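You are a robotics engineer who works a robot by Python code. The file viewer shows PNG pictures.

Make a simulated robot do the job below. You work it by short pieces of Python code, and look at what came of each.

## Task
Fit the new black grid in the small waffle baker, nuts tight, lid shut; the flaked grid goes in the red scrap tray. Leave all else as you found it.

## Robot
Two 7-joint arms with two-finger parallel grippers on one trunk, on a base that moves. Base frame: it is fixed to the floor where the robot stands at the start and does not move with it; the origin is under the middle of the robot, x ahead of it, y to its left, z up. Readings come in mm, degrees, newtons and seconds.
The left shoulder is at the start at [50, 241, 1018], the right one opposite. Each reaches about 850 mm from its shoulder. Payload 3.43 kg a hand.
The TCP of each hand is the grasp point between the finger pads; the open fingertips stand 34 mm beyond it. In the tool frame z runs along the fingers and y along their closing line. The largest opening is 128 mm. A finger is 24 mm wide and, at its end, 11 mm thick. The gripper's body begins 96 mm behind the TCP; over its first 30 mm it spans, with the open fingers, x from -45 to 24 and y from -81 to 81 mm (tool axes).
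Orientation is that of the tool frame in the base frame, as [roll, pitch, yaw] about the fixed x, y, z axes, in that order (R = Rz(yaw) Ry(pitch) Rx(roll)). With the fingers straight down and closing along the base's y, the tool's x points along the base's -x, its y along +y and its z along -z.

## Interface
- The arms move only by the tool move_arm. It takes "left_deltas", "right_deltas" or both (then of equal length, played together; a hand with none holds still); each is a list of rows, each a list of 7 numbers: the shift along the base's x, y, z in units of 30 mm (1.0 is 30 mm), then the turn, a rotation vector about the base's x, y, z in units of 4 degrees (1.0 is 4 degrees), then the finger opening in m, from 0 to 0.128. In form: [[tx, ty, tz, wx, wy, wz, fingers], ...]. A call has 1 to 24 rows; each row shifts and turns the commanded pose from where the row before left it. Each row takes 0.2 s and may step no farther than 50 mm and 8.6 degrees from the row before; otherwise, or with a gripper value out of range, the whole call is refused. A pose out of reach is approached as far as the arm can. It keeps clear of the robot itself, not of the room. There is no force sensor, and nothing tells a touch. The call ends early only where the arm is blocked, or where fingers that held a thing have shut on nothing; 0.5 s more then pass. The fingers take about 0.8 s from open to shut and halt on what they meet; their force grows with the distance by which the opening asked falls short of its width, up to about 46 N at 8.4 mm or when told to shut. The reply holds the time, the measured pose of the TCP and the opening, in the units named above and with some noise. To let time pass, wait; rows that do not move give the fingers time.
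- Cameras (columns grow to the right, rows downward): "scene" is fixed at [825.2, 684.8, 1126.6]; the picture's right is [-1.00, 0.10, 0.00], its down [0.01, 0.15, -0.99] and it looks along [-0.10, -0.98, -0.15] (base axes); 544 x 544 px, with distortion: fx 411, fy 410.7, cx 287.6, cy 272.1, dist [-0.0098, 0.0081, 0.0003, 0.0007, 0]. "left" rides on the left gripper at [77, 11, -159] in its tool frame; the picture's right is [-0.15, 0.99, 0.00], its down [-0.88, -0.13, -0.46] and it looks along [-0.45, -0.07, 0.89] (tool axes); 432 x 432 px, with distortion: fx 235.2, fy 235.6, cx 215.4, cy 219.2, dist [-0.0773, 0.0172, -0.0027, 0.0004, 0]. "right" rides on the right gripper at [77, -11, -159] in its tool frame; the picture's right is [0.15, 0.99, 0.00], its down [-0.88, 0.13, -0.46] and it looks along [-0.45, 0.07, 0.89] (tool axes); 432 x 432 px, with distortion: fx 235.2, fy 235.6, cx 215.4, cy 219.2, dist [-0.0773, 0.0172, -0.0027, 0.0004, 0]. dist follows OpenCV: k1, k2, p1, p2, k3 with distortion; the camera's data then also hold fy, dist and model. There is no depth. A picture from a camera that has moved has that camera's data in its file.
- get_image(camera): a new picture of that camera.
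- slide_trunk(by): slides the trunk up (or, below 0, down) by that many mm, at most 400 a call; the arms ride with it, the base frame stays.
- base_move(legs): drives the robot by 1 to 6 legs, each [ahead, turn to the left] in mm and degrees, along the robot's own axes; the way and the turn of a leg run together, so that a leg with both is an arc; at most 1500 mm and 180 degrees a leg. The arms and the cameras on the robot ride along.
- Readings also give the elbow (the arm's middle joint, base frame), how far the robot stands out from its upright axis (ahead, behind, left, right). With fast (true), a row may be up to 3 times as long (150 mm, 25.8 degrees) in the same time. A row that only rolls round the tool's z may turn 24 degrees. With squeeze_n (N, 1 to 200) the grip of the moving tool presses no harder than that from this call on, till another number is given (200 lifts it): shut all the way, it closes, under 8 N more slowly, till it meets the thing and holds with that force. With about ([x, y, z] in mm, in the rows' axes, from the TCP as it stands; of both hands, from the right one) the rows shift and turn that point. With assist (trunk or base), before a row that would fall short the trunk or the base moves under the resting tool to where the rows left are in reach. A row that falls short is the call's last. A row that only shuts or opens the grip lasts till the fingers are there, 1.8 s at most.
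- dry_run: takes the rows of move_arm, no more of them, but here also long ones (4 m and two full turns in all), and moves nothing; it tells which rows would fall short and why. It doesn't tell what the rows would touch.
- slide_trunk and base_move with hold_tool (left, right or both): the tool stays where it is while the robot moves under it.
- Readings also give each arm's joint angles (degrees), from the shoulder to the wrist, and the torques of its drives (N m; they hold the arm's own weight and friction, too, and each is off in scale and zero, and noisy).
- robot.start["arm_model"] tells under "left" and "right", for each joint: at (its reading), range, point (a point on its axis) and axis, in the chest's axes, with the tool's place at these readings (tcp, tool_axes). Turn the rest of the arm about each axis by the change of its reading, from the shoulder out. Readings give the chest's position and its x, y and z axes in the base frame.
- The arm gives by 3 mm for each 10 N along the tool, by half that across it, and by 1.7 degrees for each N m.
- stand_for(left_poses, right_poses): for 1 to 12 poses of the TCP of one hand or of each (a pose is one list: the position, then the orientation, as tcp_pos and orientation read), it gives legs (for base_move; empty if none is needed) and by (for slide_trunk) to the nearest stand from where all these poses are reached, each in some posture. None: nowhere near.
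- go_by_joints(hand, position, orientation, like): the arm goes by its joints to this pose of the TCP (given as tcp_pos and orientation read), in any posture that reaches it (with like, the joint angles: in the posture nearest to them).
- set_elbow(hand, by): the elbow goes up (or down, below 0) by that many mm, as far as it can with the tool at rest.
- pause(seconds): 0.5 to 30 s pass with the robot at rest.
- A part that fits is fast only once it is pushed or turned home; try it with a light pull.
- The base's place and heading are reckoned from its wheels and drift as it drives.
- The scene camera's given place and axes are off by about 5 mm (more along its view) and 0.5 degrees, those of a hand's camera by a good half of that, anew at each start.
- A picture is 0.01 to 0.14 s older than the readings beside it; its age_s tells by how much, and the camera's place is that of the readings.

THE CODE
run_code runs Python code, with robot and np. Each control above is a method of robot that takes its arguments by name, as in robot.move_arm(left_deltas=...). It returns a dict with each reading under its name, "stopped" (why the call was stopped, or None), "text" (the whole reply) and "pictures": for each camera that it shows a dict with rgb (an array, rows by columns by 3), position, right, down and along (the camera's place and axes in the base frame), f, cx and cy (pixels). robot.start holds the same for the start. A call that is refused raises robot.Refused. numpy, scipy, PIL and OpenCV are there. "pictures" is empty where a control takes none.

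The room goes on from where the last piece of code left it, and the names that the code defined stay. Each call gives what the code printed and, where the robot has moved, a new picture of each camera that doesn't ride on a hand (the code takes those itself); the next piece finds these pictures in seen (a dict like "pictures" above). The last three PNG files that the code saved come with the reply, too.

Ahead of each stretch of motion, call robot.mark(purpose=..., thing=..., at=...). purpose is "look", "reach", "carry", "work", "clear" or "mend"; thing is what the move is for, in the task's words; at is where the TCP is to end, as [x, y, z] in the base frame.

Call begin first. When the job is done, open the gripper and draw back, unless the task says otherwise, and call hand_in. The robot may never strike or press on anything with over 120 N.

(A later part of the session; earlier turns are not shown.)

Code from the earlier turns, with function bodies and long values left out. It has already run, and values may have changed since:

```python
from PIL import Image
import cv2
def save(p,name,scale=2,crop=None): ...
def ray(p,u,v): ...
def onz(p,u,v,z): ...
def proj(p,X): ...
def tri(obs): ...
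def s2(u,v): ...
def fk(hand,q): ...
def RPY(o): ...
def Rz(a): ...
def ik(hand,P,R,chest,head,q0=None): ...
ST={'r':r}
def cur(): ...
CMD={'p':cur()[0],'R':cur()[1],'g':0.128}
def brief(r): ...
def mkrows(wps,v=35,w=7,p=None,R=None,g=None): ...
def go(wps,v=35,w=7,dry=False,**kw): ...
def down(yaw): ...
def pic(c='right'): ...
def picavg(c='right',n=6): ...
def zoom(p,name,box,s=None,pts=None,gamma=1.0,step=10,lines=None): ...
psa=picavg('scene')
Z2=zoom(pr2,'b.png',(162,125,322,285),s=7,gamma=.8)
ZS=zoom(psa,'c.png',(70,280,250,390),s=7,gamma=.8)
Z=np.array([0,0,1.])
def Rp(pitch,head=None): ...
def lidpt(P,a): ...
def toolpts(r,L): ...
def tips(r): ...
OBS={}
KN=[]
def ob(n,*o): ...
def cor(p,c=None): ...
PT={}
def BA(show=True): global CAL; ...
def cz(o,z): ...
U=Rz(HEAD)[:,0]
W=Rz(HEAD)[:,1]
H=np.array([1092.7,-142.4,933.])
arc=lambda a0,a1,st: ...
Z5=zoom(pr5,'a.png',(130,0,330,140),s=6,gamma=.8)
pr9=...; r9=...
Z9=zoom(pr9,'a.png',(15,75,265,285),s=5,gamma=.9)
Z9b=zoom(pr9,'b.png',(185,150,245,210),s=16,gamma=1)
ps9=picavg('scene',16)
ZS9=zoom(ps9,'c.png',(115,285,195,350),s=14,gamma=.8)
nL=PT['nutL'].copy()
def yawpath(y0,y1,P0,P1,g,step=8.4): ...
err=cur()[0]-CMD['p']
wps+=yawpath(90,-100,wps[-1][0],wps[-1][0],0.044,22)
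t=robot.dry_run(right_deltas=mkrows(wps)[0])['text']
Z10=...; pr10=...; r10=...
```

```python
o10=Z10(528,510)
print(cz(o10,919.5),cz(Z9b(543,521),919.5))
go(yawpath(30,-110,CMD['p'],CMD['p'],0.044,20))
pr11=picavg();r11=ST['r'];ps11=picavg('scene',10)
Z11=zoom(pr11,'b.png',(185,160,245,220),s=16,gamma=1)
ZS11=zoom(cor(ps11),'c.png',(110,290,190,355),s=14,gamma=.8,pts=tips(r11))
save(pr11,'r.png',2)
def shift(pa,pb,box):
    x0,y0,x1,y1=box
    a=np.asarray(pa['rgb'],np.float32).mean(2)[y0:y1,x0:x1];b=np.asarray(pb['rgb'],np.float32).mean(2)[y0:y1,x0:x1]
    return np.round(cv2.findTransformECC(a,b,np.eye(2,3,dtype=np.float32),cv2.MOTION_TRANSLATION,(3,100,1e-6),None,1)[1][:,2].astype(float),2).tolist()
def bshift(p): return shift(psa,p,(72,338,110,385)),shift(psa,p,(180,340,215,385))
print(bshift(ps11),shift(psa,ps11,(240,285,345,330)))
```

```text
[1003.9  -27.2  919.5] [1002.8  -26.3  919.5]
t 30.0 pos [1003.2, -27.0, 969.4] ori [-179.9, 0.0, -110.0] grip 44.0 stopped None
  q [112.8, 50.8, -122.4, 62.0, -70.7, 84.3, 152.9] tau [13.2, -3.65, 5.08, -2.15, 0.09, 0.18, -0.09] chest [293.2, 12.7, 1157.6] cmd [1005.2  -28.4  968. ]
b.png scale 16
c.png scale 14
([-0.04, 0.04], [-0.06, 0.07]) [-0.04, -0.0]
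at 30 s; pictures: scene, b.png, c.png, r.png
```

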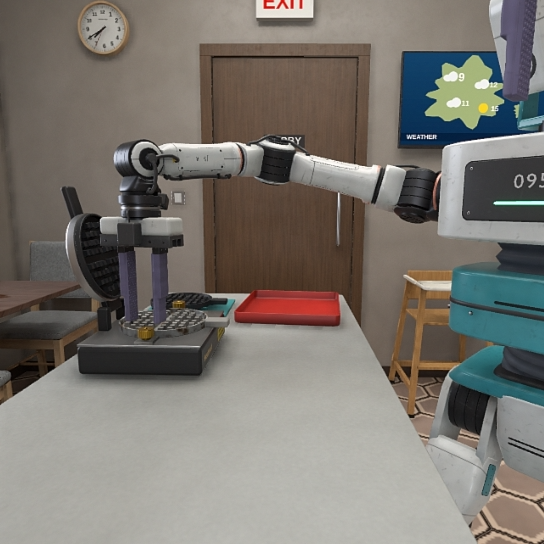

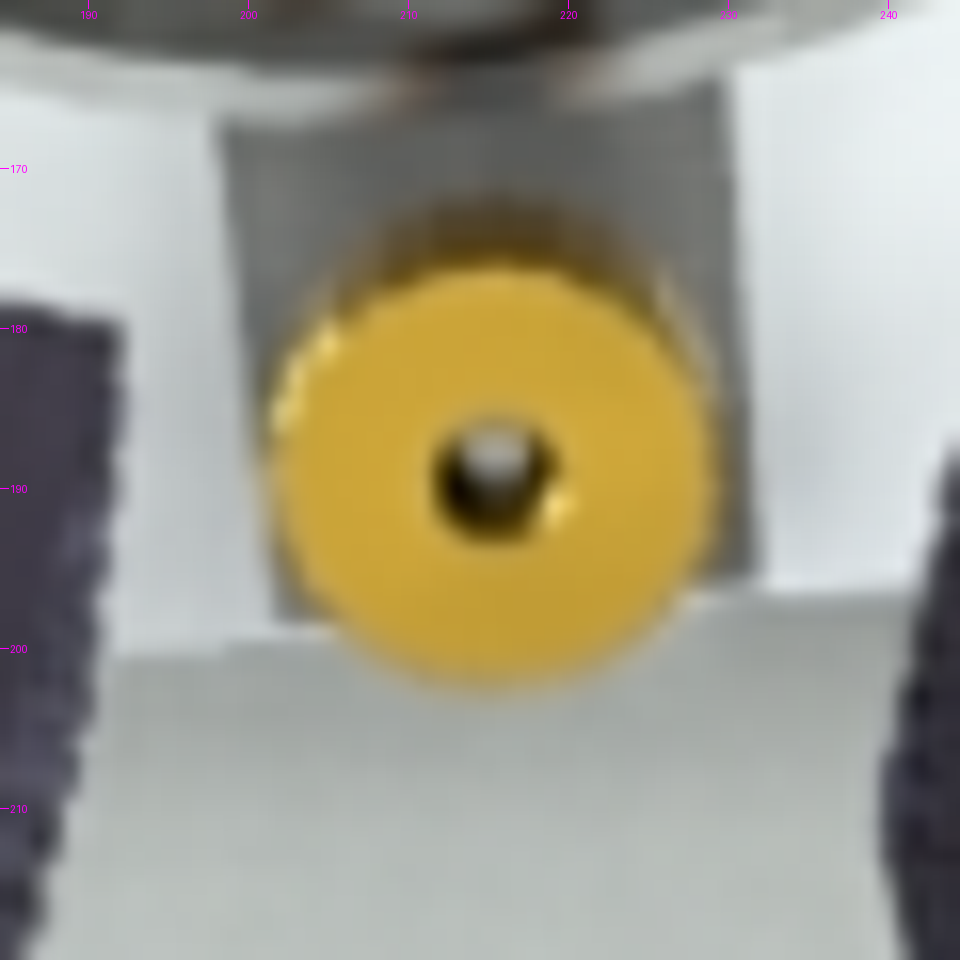

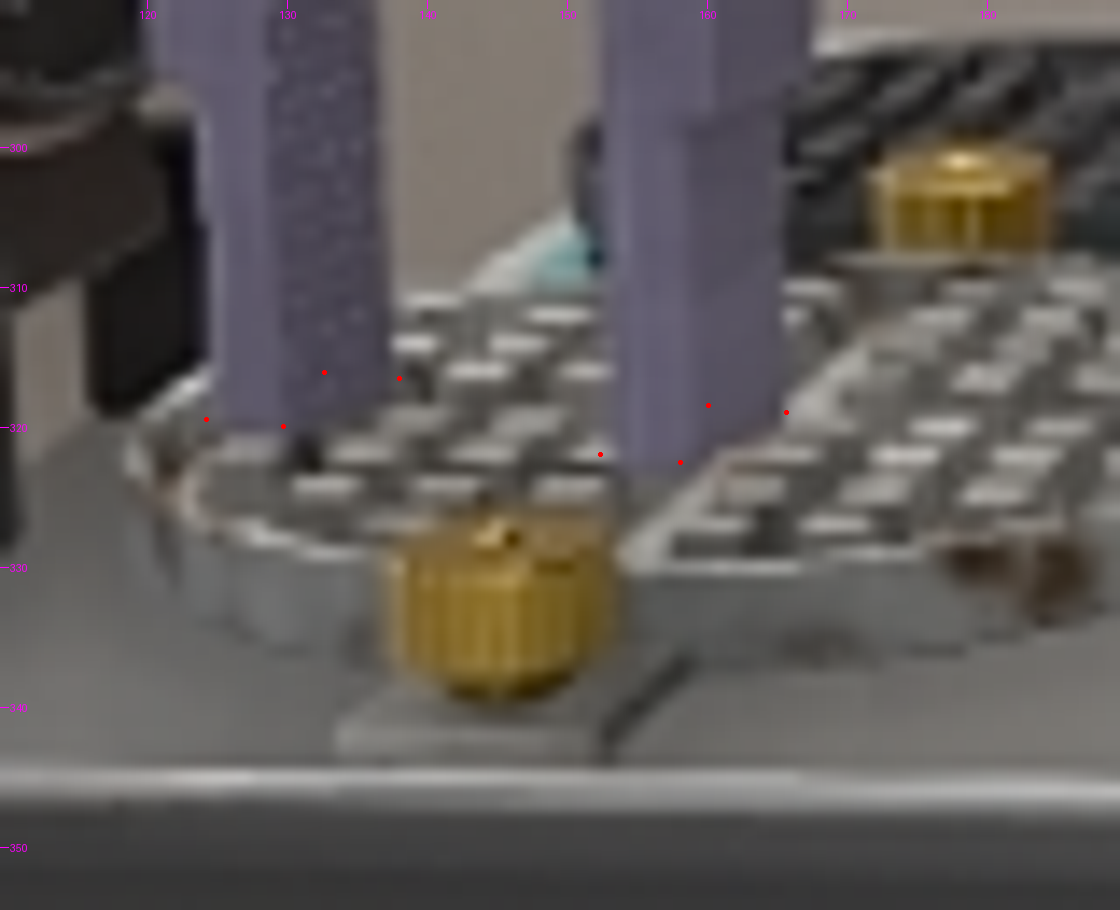

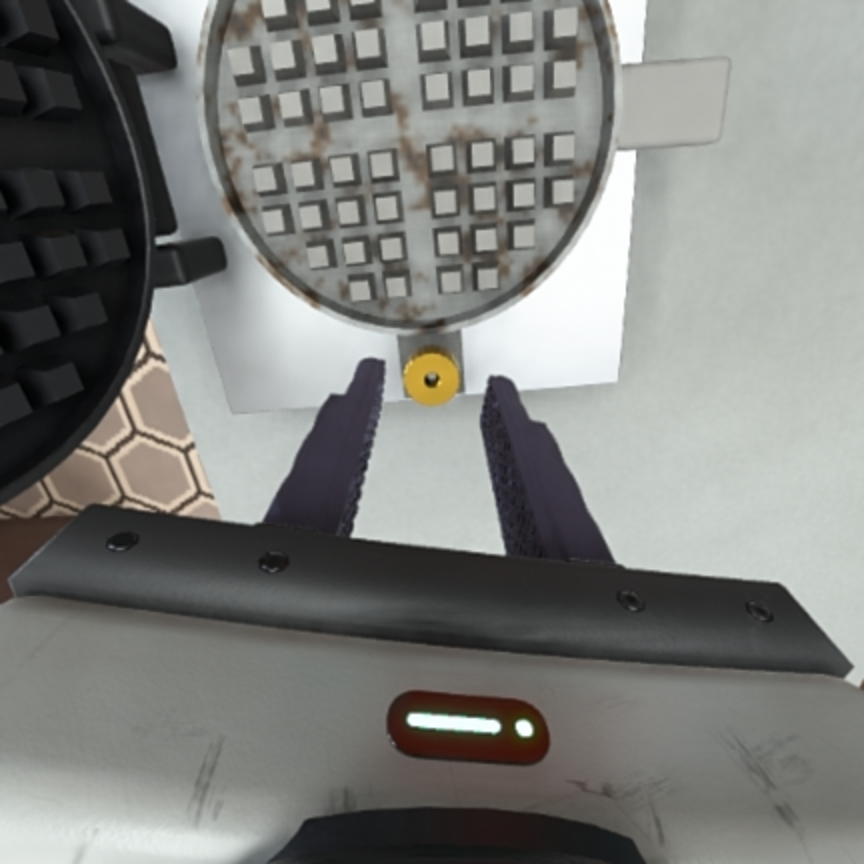

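```python
o11=Z11(496,480)
print(cz(o10,919.5),cz(Z9b(543,521),919.5),cz(o11,919.5))
ob('nutL',o10,o11);ob('earL1',Z10(175,400),Z11(765,578));ob('earL2',Z10(520,35),Z11(277,625))
ob('BL',(pr10,587/2-.5,165/2-.5),(pr11,232/2-.5,413/2-.5));ob('FL',(pr11,618/2-.5,381/2-.5))
g=r11['right_grip_width']/2
T11=tips(r11);print([(np.round(x,0),np.round((proj(cor(ps11),x)[0]-[109.5,289.5])*14)) for x in T11])
KN.append((T11[1],ZS11(280,436)));KN.append((T11[2],ZS11(606,464)))
BA()
print([cz(o,PT['nutL'][2]) for o in OBS['nutL']])
def circ(c,r,z,n=60): return [np.array([c[0]+r*np.cos(a),c[1]+r*np.sin(a),z]) for a in np.linspace(0,2*np.pi,n)]
C0=(PT['nutL']+PT['nutR'])/2
L=[circ(C0,80,910),circ(PT['nutL'],13.5,PT['nutL'][2])]
zoom(cor(ps11),'c.png',(110,290,235,355),s=10,gamma=.8,lines=L+[circ(C0,80,896)])
zoom(cor(pr11),'a.png',(90,0,380,220),s=4,gamma=.8,lines=L)
zoom(cor(pr9),'b.png',(15,75,265,285),s=4,gamma=.8,lines=L)
```

```text
[1003.9  -27.2  919.5] [1002.8  -26.3  919.5] [1001.1  -26.9  919.5]
[(array([1038.,  -27.,  935.]), array([206., 419.])), (array([1028.,  -23.,  935.]), array([284., 426.])), (array([987.,  -8., 935.]), array([600., 455.])), (array([976.,  -4., 935.]), array([681., 462.])), (array([1030.,  -50.,  935.]), array([324., 372.])), (array([1020.,  -46.,  935.]), array([400., 379.])), (array([978., -31., 935.]), array([708., 406.])), (array([968., -27., 935.]), array([787., 413.]))]
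cal [-0.12, 0.76, -2.76, -0.27, -0.31, -0.16, -1.05, 0.98, -4.85, 0.15, 0.14, -0.84] rms 1.0711227564202812
FR [ 880.6 -242.8  896.5] [[-0.1, -0.2], [0.3, -0.0], [0.3, -0.3], [-0.2, 0.6]]
FL [906.8   1.4 896.2] [[0.7, -0.2], [-0.4, -0.6], [1.3, -1.3], [-1.4, 0.3], [-0.3, 0.0]]
BL [1118.4  -20.9  893.2] [[-0.1, 0.3], [-0.2, 0.1], [-0.0, 0.6], [-0.2, 0.1], [0.1, -0.1]]
nutR [ 979.7 -235.6  919.3] [[1.0, -0.0], [-0.0, -0.4], [0.0, 0.7], [-0.2, 0.5], [0.4, 0.3]]
hIR [ 909.3 -134.6  949.6] [[-0.3, 1.1], [0.2, -0.3], [-0.2, -0.1]]
hIL [ 910.8 -110.1  949.9] [[-0.2, 0.5], [0.5, -0.2], [-0.1, -0.2], [-0.3, -0.3]]
hOR [ 848.9 -128.4  952.3] [[-0.8, -0.7], [0.8, 0.3], [0.1, -0.2]]
hOL [ 852.  -103.9  951.4] [[-0.3, -0.1], [0.7, 0.5], [-0.0, -0.5], [-0.0, -0.8]]
postR [1089.6 -183.   939.4] [[-0.3, 0.1], [0.1, -0.1], [-0.0, -0.1], [0.1, -0.3]]
postL [1099.6 -103.9  938.1] [[-0.2, 0.3], [-0.4, -0.2], [-0.0, -0.4], [0.6, -0.5]]
tealFL [ 891.6 -342.6  843.1] [[0.2, 0.0], [0.2, -0.3], [-0.3, 0.9]]
tealBL [1117.1 -366.1  844.8] [[-0.3, -0.1], [0.3, 0.1]]
lab1 [ 879.7 -228.5  880.3] [[-0.3, -0.1], [0.4, -0.0], [-0.1, -0.1]]
lab2 [ 880.4 -230.3  853.7] [[0.0, 0.0], [-0.0, 0.0]]
lab3 [ 888.6 -148.7  880. ] [[-0.3, -0.1], [0.7, 0.1]]
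nutL [1002.7  -27.   918.6] [[0.4, 0.8], [0.3, 0.3], [0.1, -0.1], [-0.2, 0.3], [-0.8, -0.3]]
BR [1092.1 -266.7  893.2] [[0.1, 0.3], [-0.1, -0.5]]
earR [ 964.  -250.9  894.2] [[0.0, 0.3], [-0.0, -0.8]]
earL1 [988.4  -9.7 899.4] [[-0.0, -0.4], [0.7, 0.4], [-0.0, 0.3], [0.1, 0.9], [-0.9, -0.1]]
earL2 [1020.5  -12.5  899.4] [[0.5, -0.1], [0.2, 0.3], [0.0, 1.2], [-0.6, 0.1]]
[[2.4, 0.0], [0.7, -0.8], [-0.1, 0.2], [0.2, 0.1], [-0.2, 0.5], [0.3, -0.7], [-0.4, -0.6]]
[array([1001.6,  -27.9,  918.6]), array([1003.7,  -29. ,  918.6]), array([1002.8,  -27.2,  918.6]), array([1003. ,  -27. ,  918.6]), array([1002. ,  -26.6,  918.6])]
c.png scale 10
a.png scale 4
b.png scale 4
at 30 s; pictures: c.png, a.png, b.png
```

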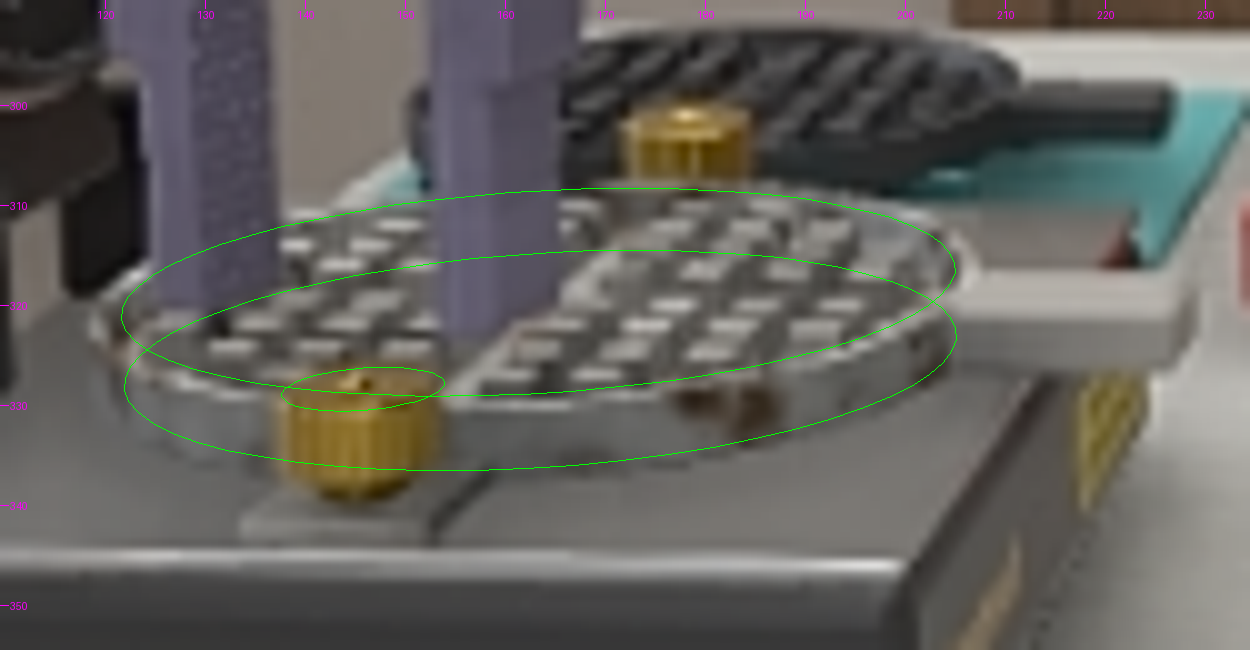

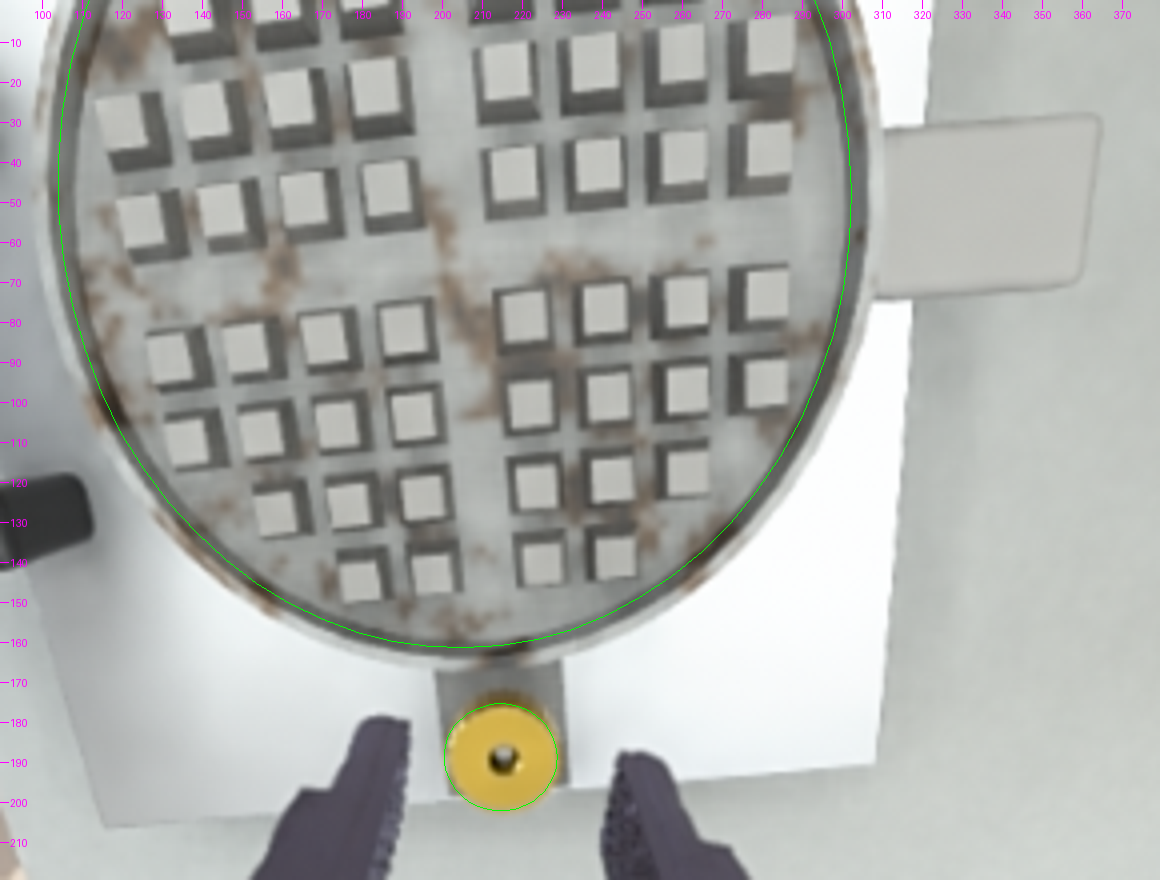

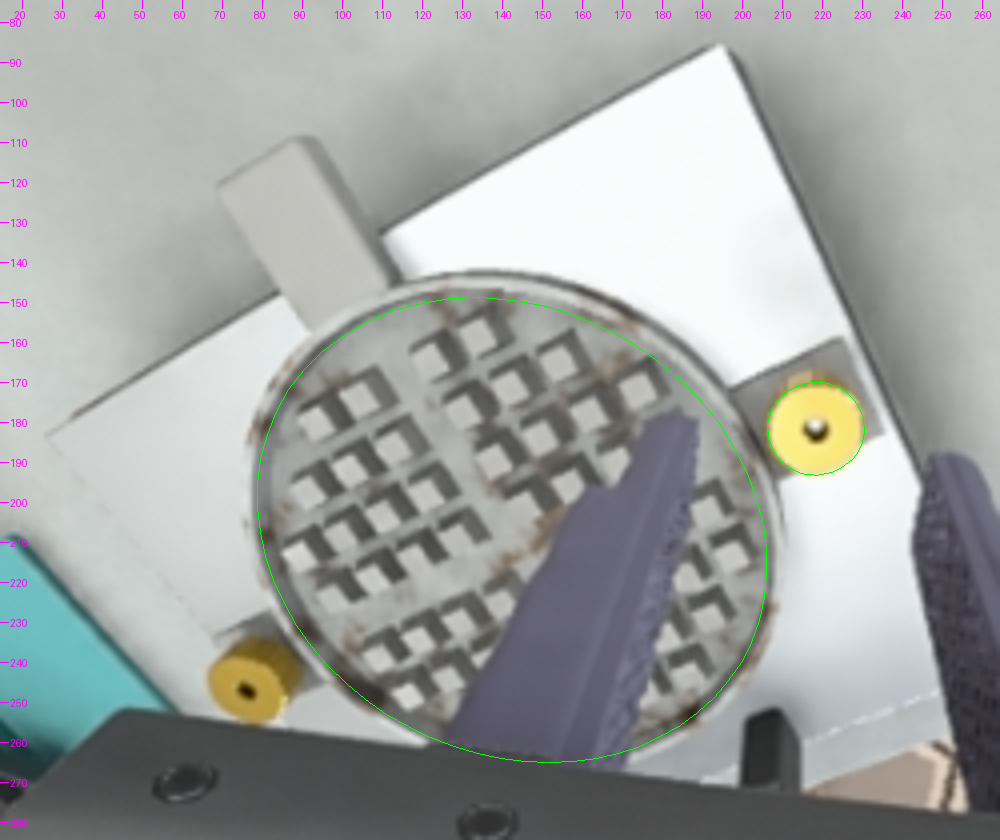

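```python
go([(CMD['p']+[-1.0,-0.3,-22.0],None,0.040,8)])
pr12=picavg();r12=ST['r'];ps12=picavg('scene',10)
Z12=zoom(cor(pr12),'b.png',(185,170,245,230),s=14,gamma=1,pts=toolpts(r12,[(0,0,r12['right_tcp_pos'][2]-919)]))
ZS12=zoom(cor(ps12),'c.png',(110,290,190,355),s=14,gamma=.8,pts=tips(r12))
```

```text
t 31.1 pos [1001.7, -27.2, 946.9] ori [-180.0, 0.0, -109.9] grip 39.8 stopped None
  q [110.6, 51.4, -122.5, 63.1, -71.3, 81.7, 153.4] tau [13.5, -2.28, 5.01, -1.59, -0.02, 0.0, -0.07] chest [293.1, 12.8, 1157.7] cmd [1004.2  -28.7  946. ]
b.png scale 14
c.png scale 14
at 31 s; pictures: scene, b.png, c.png
```

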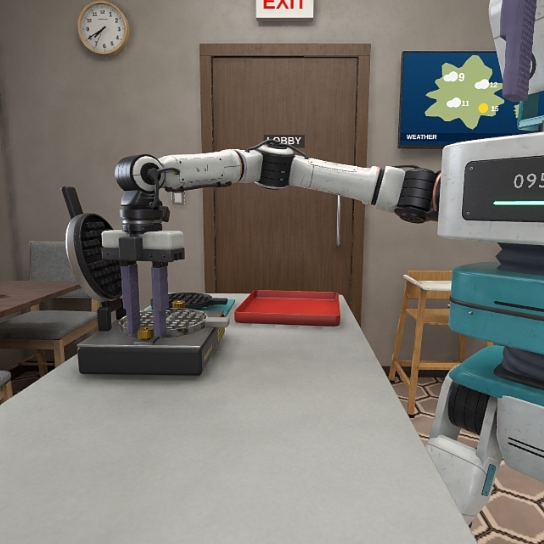

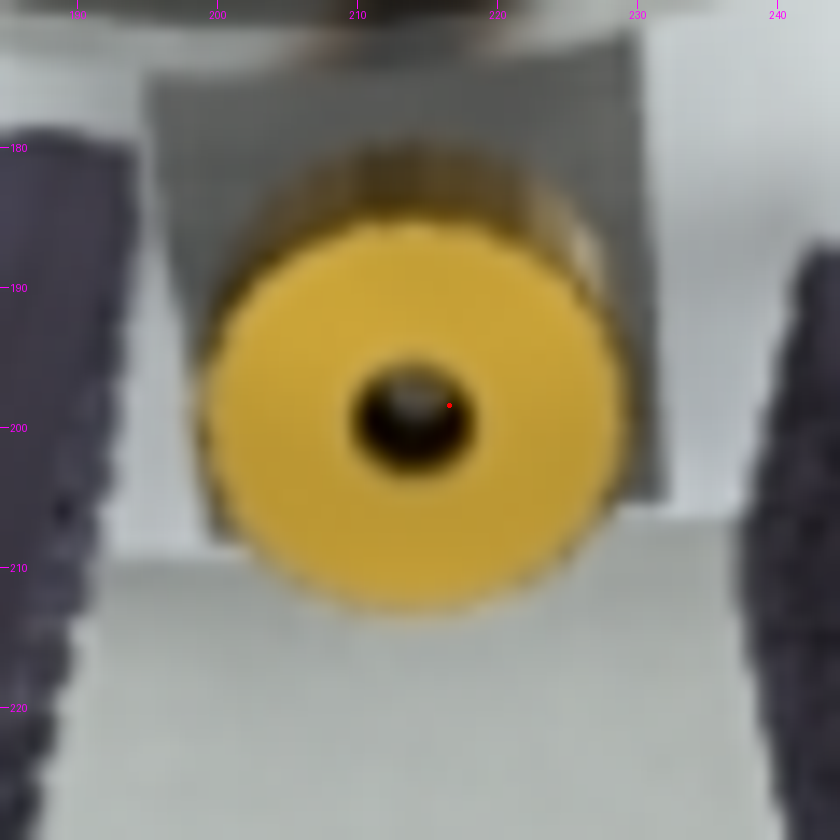

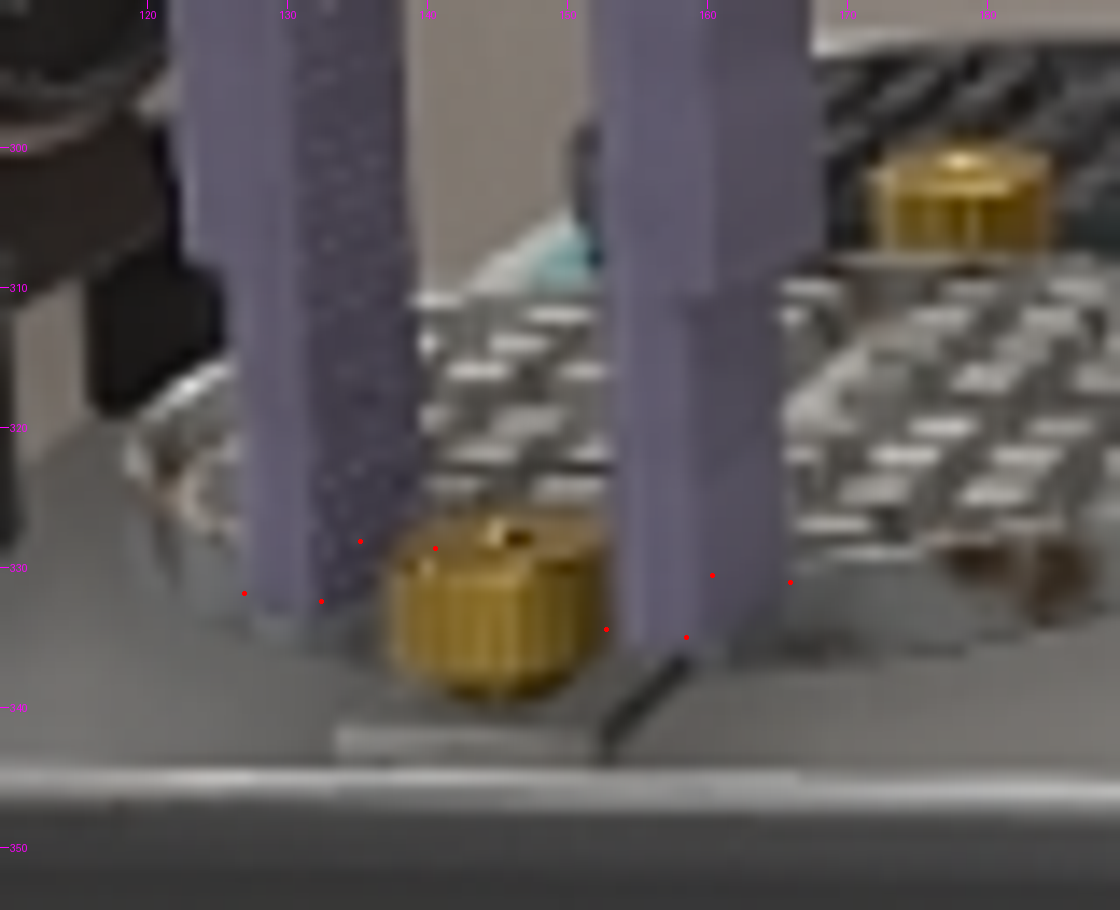

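```python
robot.mark(purpose='work',thing='left nut',at=[1003,-27,947])
go([(CMD['p']+[1.0,-0.5,0],None,0.036),(None,None,0.0)],squeeze_n=200)
pa=picavg(n=3);ra=ST['r']
Y={'y':-110}
def turn(y1,g=None,dz=0,step=20):
    if dz: step=min(step,8.4)
    wps=yawpath(Y['y'],y1,CMD['p'],CMD['p']+[0,0,dz],g,step);Y['y']=y1
    return go(wps)
turn(-50,0.0,step=10)
pb=picavg(n=3);rb=ST['r'];psb=picavg('scene');print(bshift(psb))
def strip(ps_,box,name,s=8,gamma=1.0):
    ims=[]
    for p in ps_:
        a=np.clip(np.asarray(p['rgb'],float)/255,0,1)**gamma*255
        ims.append(np.array(Image.fromarray(a.astype(np.uint8)).crop(box).resize(((box[2]-box[0])*s,(box[3]-box[1])*s),Image.BICUBIC)))
    Image.fromarray(np.hstack(ims)).save(name)
strip([pa,pb],(180,165,250,235),'a.png')
zoom(cor(psb),'c.png',(110,290,190,355),s=12,gamma=.8,pts=tips(rb))
```

```text
t 31.8 pos [1003.9, -28.3, 947.8] ori [-179.8, 0.0, -109.9] grip 25.5 stopped None
  q [110.4, 51.3, -122.4, 62.7, -71.3, 81.6, 153.0] tau [13.03, -3.5, 5.48, -2.12, 0.19, 0.08, -0.1] chest [293.1, 12.7, 1157.6] cmd [1005.2  -29.2  946. ]
t 33.4 pos [1004.5, -28.2, 946.6] ori [-179.9, 0.0, -49.9] grip 25.5 stopped None
  q [107.4, 52.0, -116.7, 62.0, -74.5, 83.9, 93.3] tau [13.74, -3.09, 6.32, -0.62, 0.64, 0.13, -0.09] chest [293.6, 12.5, 1157.7] cmd [1005.2  -29.2  946. ]
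([-0.05, 0.08], [-0.07, 0.04])
c.png scale 12
at 33 s; pictures: scene, a.png, c.png
```

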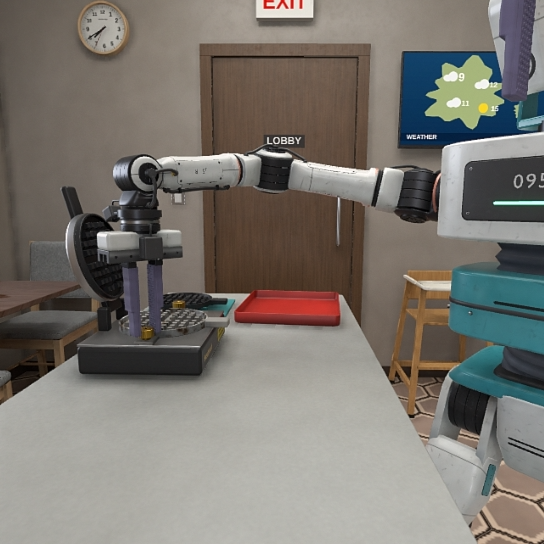

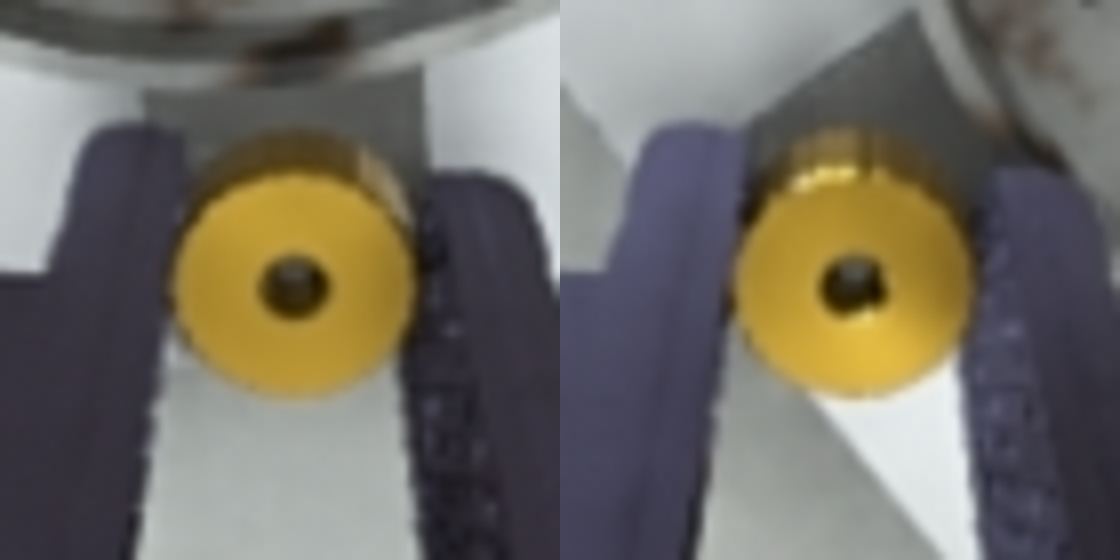

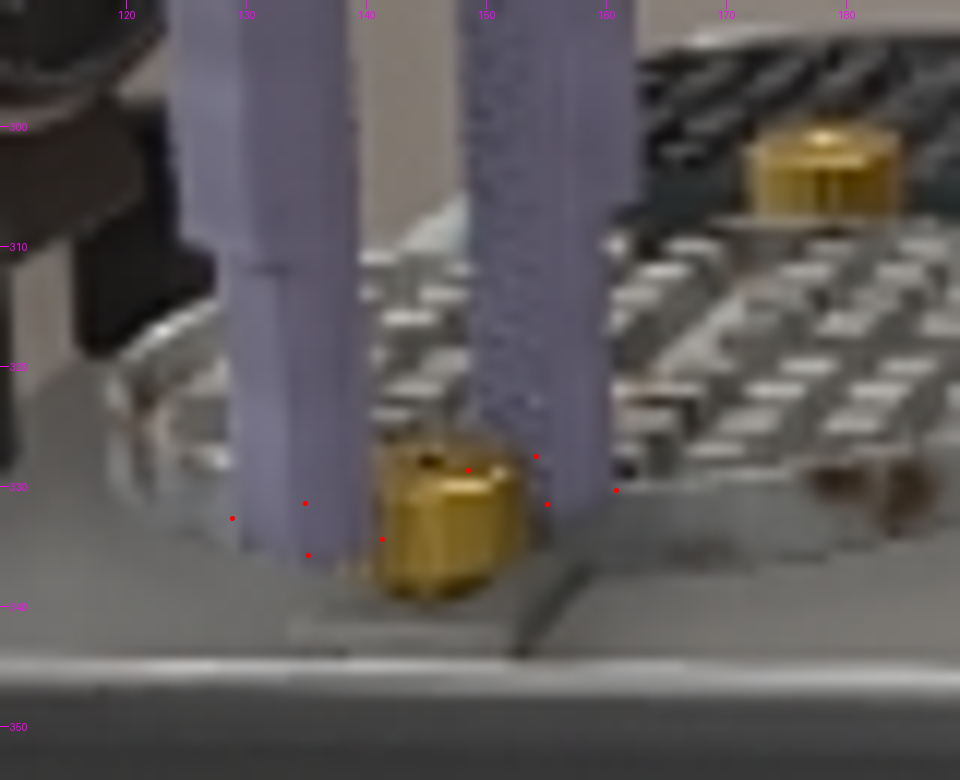

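```python
CMD0=CMD['p'].copy()
wps=[(CMD['p']+[0,0,.5],down(-42),0.0,50,25)]
wps+=yawpath(-42,78,wps[-1][0],wps[-1][0],0.0,20)
wps+=[(wps[-1][0]+[0,0,.5],down(86),0.0,50,25)]
wps+=yawpath(86,206,wps[-1][0],wps[-1][0],0.0,20)
go(wps);Y['y']=206
pc=picavg(n=4);rc=ST['r'];psc=picavg('scene',10);print(bshift(psc))
strip([pa,pc],(180,165,250,235),'a.png')
strip([ps12,psc],(125,310,170,350),'c.png',s=14,gamma=.8)
```

```text
t 36.6 pos [1004.1, -27.7, 947.8] ori [179.8, 0.0, -153.9] grip 25.5 stopped None
  q [101.7, 53.6, -105.6, 62.4, -80.8, 87.7, -161.7] tau [13.28, -1.26, 5.52, -0.74, 0.07, -0.04, -0.12] chest [293.1, 12.7, 1157.7] cmd [1005.2  -29.2  947. ]
([-0.06, 0.05], [-0.07, 0.05])
at 37 s; pictures: scene, a.png, c.png
```

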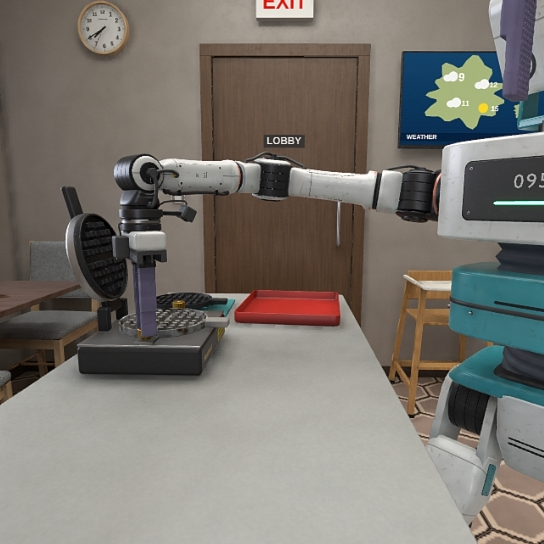

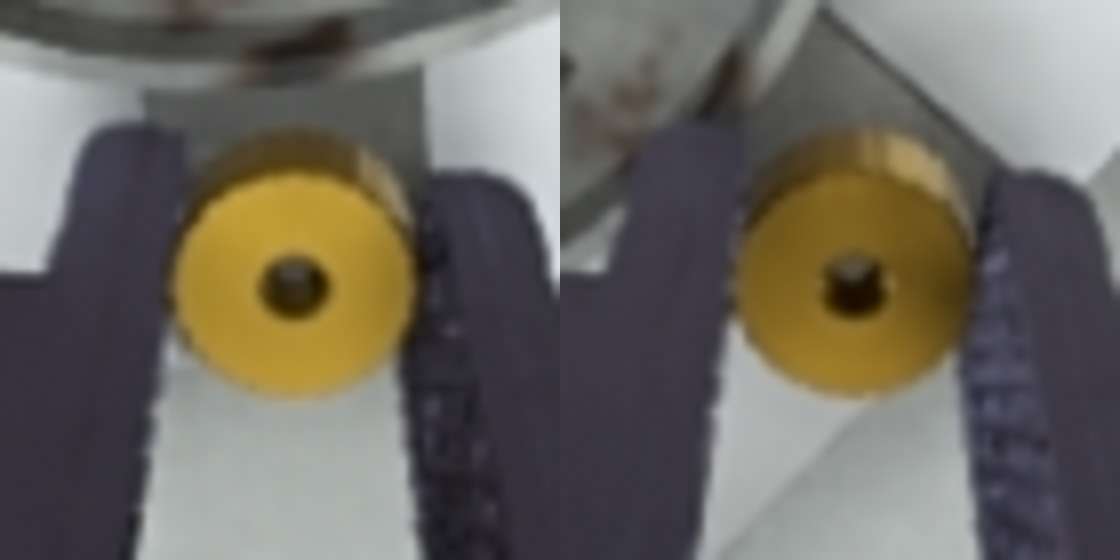

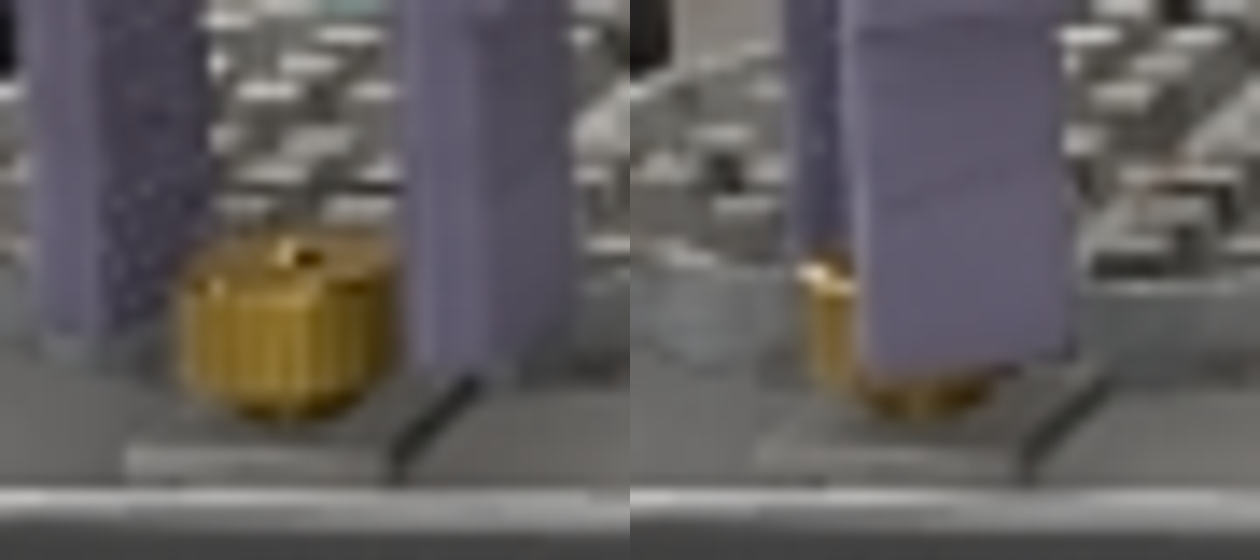

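```python
def tcp_of(p):
    # TCP from (uncorrected) camera pose
    M=np.array([p['right'],p['down'],p['along']]).T
    return np.array(p['position'])+M@CAMOFF
CAMOFF=np.mean([np.array([p['right'],p['down'],p['along']])@(np.array(r['right_tcp_pos'])-p['position']) for p,r in [(pr9,r9),(pr10,r10),(pr11,r11),(pr12,r12),(pa,ra),(pb,rb),(pc,rc)]],0)
for p,r in [(pr9,r9),(pr10,r10),(pr11,r11),(pr12,r12),(pa,ra),(pb,rb),(pc,rc)]: print(tcp_of(p),r['right_tcp_pos'])
print([tcp_of(pic()) for i in range(4)])
go([(CMD['p']+[0,0,3.0],None,0.0,3)])
pd=picavg(n=4);psd=picavg('scene',10);print(tcp_of(pd),bshift(psd))
print('finger',shift(psc,psd,(132,270,160,305)),'nut',shift(psc,psd,(135,326,154,341)))
strip([pc,pd],(180,165,250,235),'a.png')
strip([psc,psd],(125,310,170,350),'c.png',s=14,gamma=.8)
```

```text
[ 996.9  -26.3 1009.6] [997.4, -26.4, 1010.9]
[1003.1  -25.3  968.9] [1004.6, -25.6, 968.8]
[1001.3  -26.   970. ] [1003.2, -27.0, 969.4]
[1002.   -27.4  949.2] [1001.7, -27.2, 946.9]
[1004.6  -28.5  946.9] [1003.9, -28.3, 947.8]
[1004.2  -27.8  946.4] [1004.5, -28.2, 946.6]
[1002.7  -28.1  947.1] [1004.1, -27.7, 947.8]
[array([1002.7,  -28.1,  947.1]), array([1002.7,  -28.1,  947.1]), array([1002.7,  -28.1,  947.1]), array([1002.7,  -28.1,  947.1])]
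t 37.1 pos [1004.1, -27.6, 947.9] ori [179.8, -0.1, -153.9] grip 25.5 stopped None
  q [101.8, 53.6, -105.6, 62.5, -80.9, 87.8, -161.6] tau [16.88, -1.85, 7.24, -0.94, -0.02, -0.21, 0.03] chest [293.7, 12.5, 1157.5] cmd [1005.2  -29.2  950. ]
[1002.8  -28.1  947.2] ([-0.06, 0.03], [-0.08, 0.06])
finger [-0.06, 0.05] nut [-0.01, 0.03]
at 37 s; pictures: scene, a.png, c.png
```

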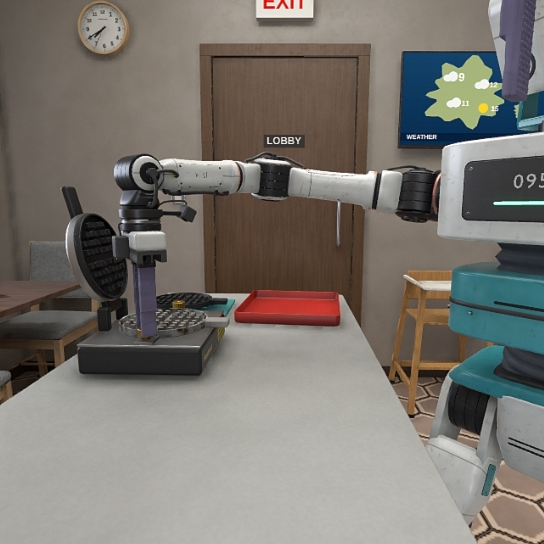

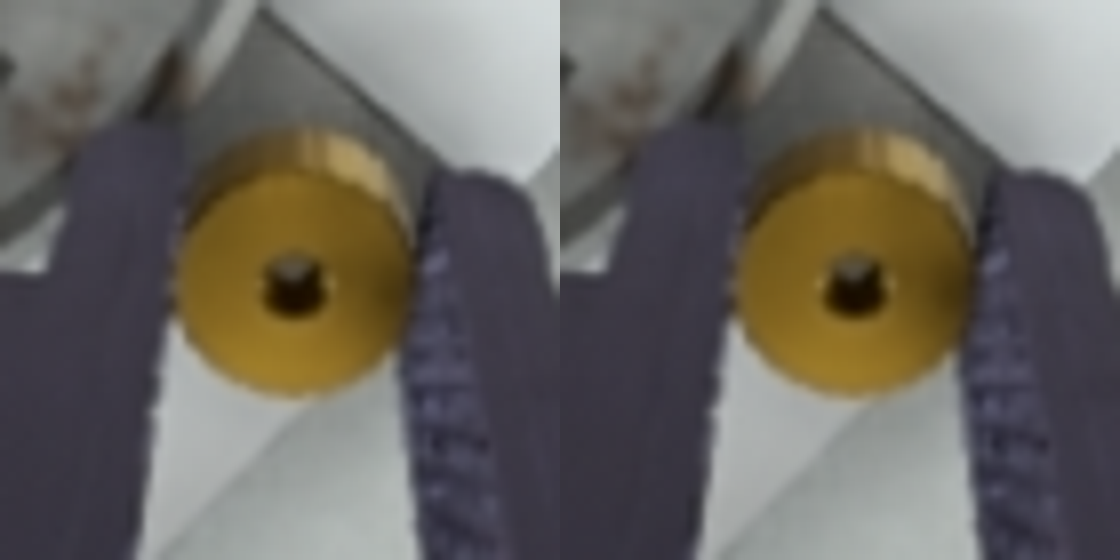

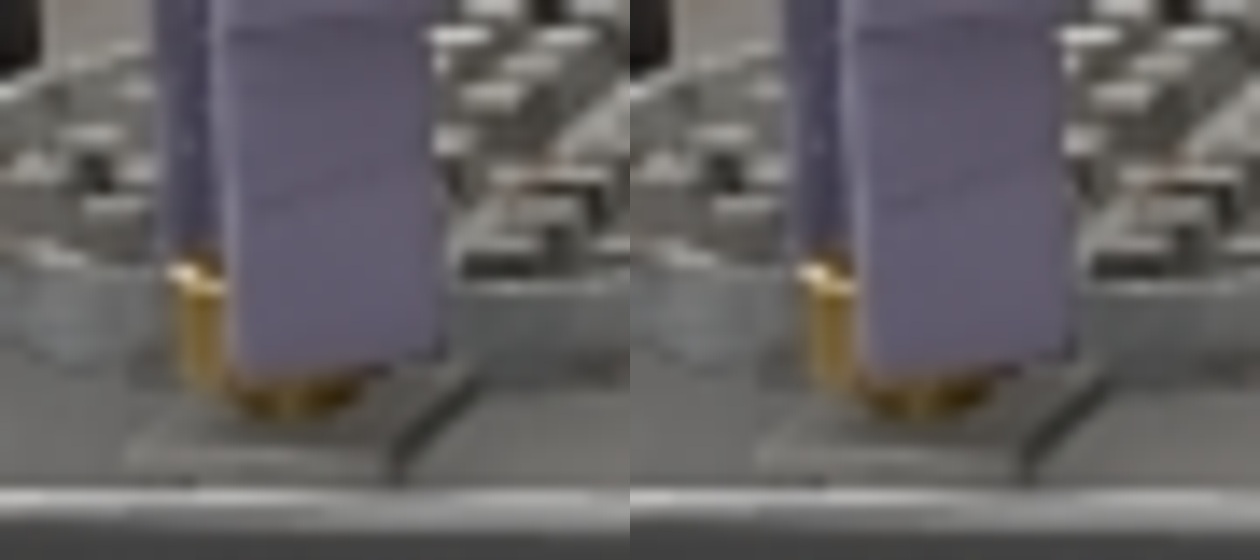

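```python
def rewind(y1,dz=0,g=0.038):
    P=CMD['p']+[0,0,dz]
    wps=([(P,None,None,5)] if dz else [])+[(None,None,g)]+yawpath(Y['y'],y1,P,P,g,23);Y['y']=y1
    return go(wps)
rewind(-110,-3)
pe=picavg(n=4);pse=picavg('scene',10)
print('nut',shift(ps12,pse,(138,324,152,338)))
strip([pr12,pe],(180,165,250,235),'a.png')
strip([ps12,pse],(125,310,170,350),'c.png',s=14,gamma=.8)
```

```text
t 41.0 pos [1002.9, -28.4, 949.1] ori [179.9, 0.2, -110.2] grip 38.3 stopped None
  q [110.3, 51.3, -121.9, 62.5, -71.3, 82.1, 153.1] tau [12.77, -3.07, 5.11, -1.62, 0.04, -0.01, -0.05] chest [293.1, 12.8, 1157.7] cmd [1005.2  -29.2  947. ]
nut [-0.22, -0.21]
at 41 s; pictures: scene, a.png, c.png
```

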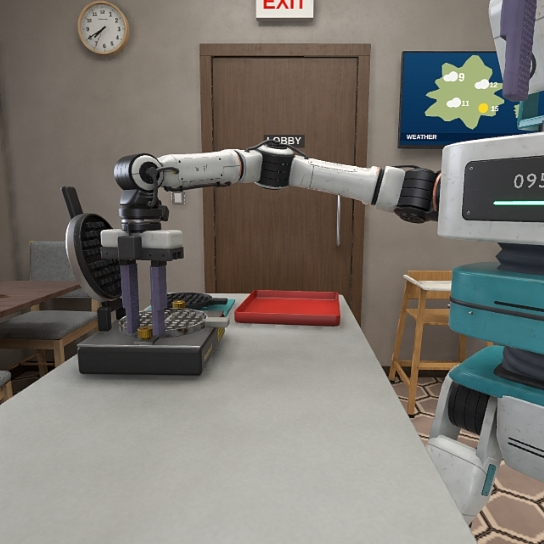

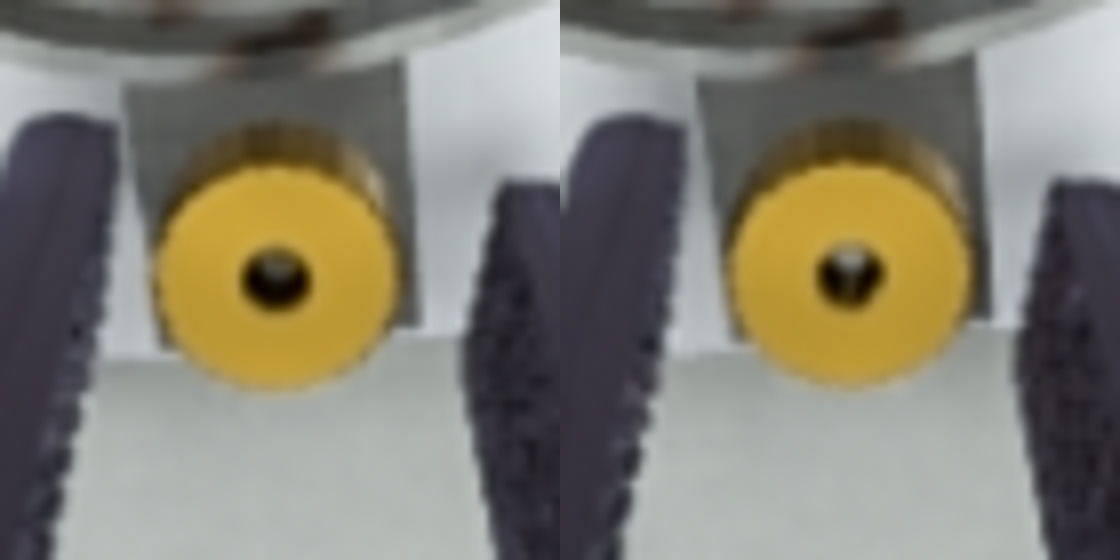

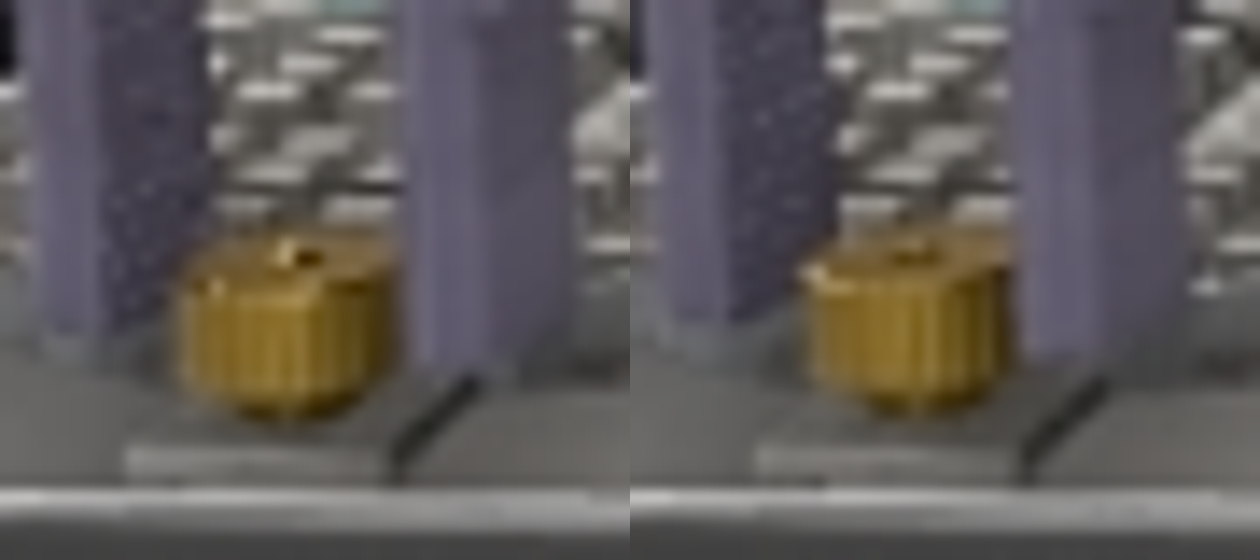

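```python
def stroke(y1,dz,g=0.0,step=21,close=True):
    y0=Y['y'];s=np.sign(y1-y0);P=CMD['p'].copy()
    wps=[(None,None,g)] if close else []
    a=y0+(y1-y0)*.22;b=y0+(y1-y0)*.7
    wps+=yawpath(y0,a,P,P,g,step);P=P+[0,0,dz/2]
    wps+=[(P,down(a+8*s),g,50,25)]+yawpath(a+8*s,b,P,P,g,step);P=P+[0,0,dz/2]
    wps+=[(P,down(b+8*s),g,50,25)]+yawpath(b+8*s,y1,P,P,g,step)
    Y['y']=y1;return go(wps)
def pull(d=2.5):
    z0=ST['r']['right_tcp_pos'][2];r=go([(CMD['p']+[0,0,d],None,0.0,5)]);dz=r['right_tcp_pos'][2]-z0;print('   followed',round(dz,2));return dz
stroke(206,0.8)
f=pull()
pf=picavg(n=4);psf=picavg('scene',10);print(bshift(psf))
if f<1.0:
    rewind(-110,-2.5);pg=picavg(n=4);psg=picavg('scene',10)
    strip([pr12,pg],(180,165,250,235),'a.png')
    strip([ps12,pse,psg],(130,315,160,350),'c.png',s=14,gamma=.8)
else:
    strip([pd,pf],(180,165,250,235),'a.png')
    strip([psd,psf],(125,310,170,350),'c.png',s=14,gamma=.8)
```

```text
t 45.7 pos [1004.5, -27.6, 949.2] ori [-180.0, 0.0, -153.6] grip 25.9 stopped None
  q [102.0, 53.4, -105.9, 62.3, -80.8, 87.8, -161.9] tau [14.16, -1.01, 6.01, -1.13, -0.22, 0.09, -0.07] chest [293.3, 12.8, 1157.4] cmd [1005.2  -29.2  947.8]
t 46.0 pos [1004.5, -27.6, 949.2] ori [180.0, -0.1, -153.7] grip 25.9 stopped None
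  q [102.1, 53.5, -105.9, 62.4, -80.8, 87.9, -161.8] tau [17.01, -0.82, 6.82, -1.49, -0.39, 0.22, 0.02] chest [293.7, 12.8, 1157.3] cmd [1005.2  -29.2  950.3]
   followed 0.0
([-0.06, 0.04], [-0.07, 0.04])
t 50.2 pos [1004.6, -27.6, 948.9] ori [179.7, 0.0, -109.8] grip 37.8 stopped None
  q [110.0, 51.1, -121.6, 61.7, -71.1, 82.5, 152.4] tau [13.0, -2.26, 5.09, -1.6, -0.05, 0.07, -0.08] chest [291.2, 13.3, 1156.1] cmd [1005.2  -29.2  947.8]
at 50 s; pictures: scene, a.png, c.png
```

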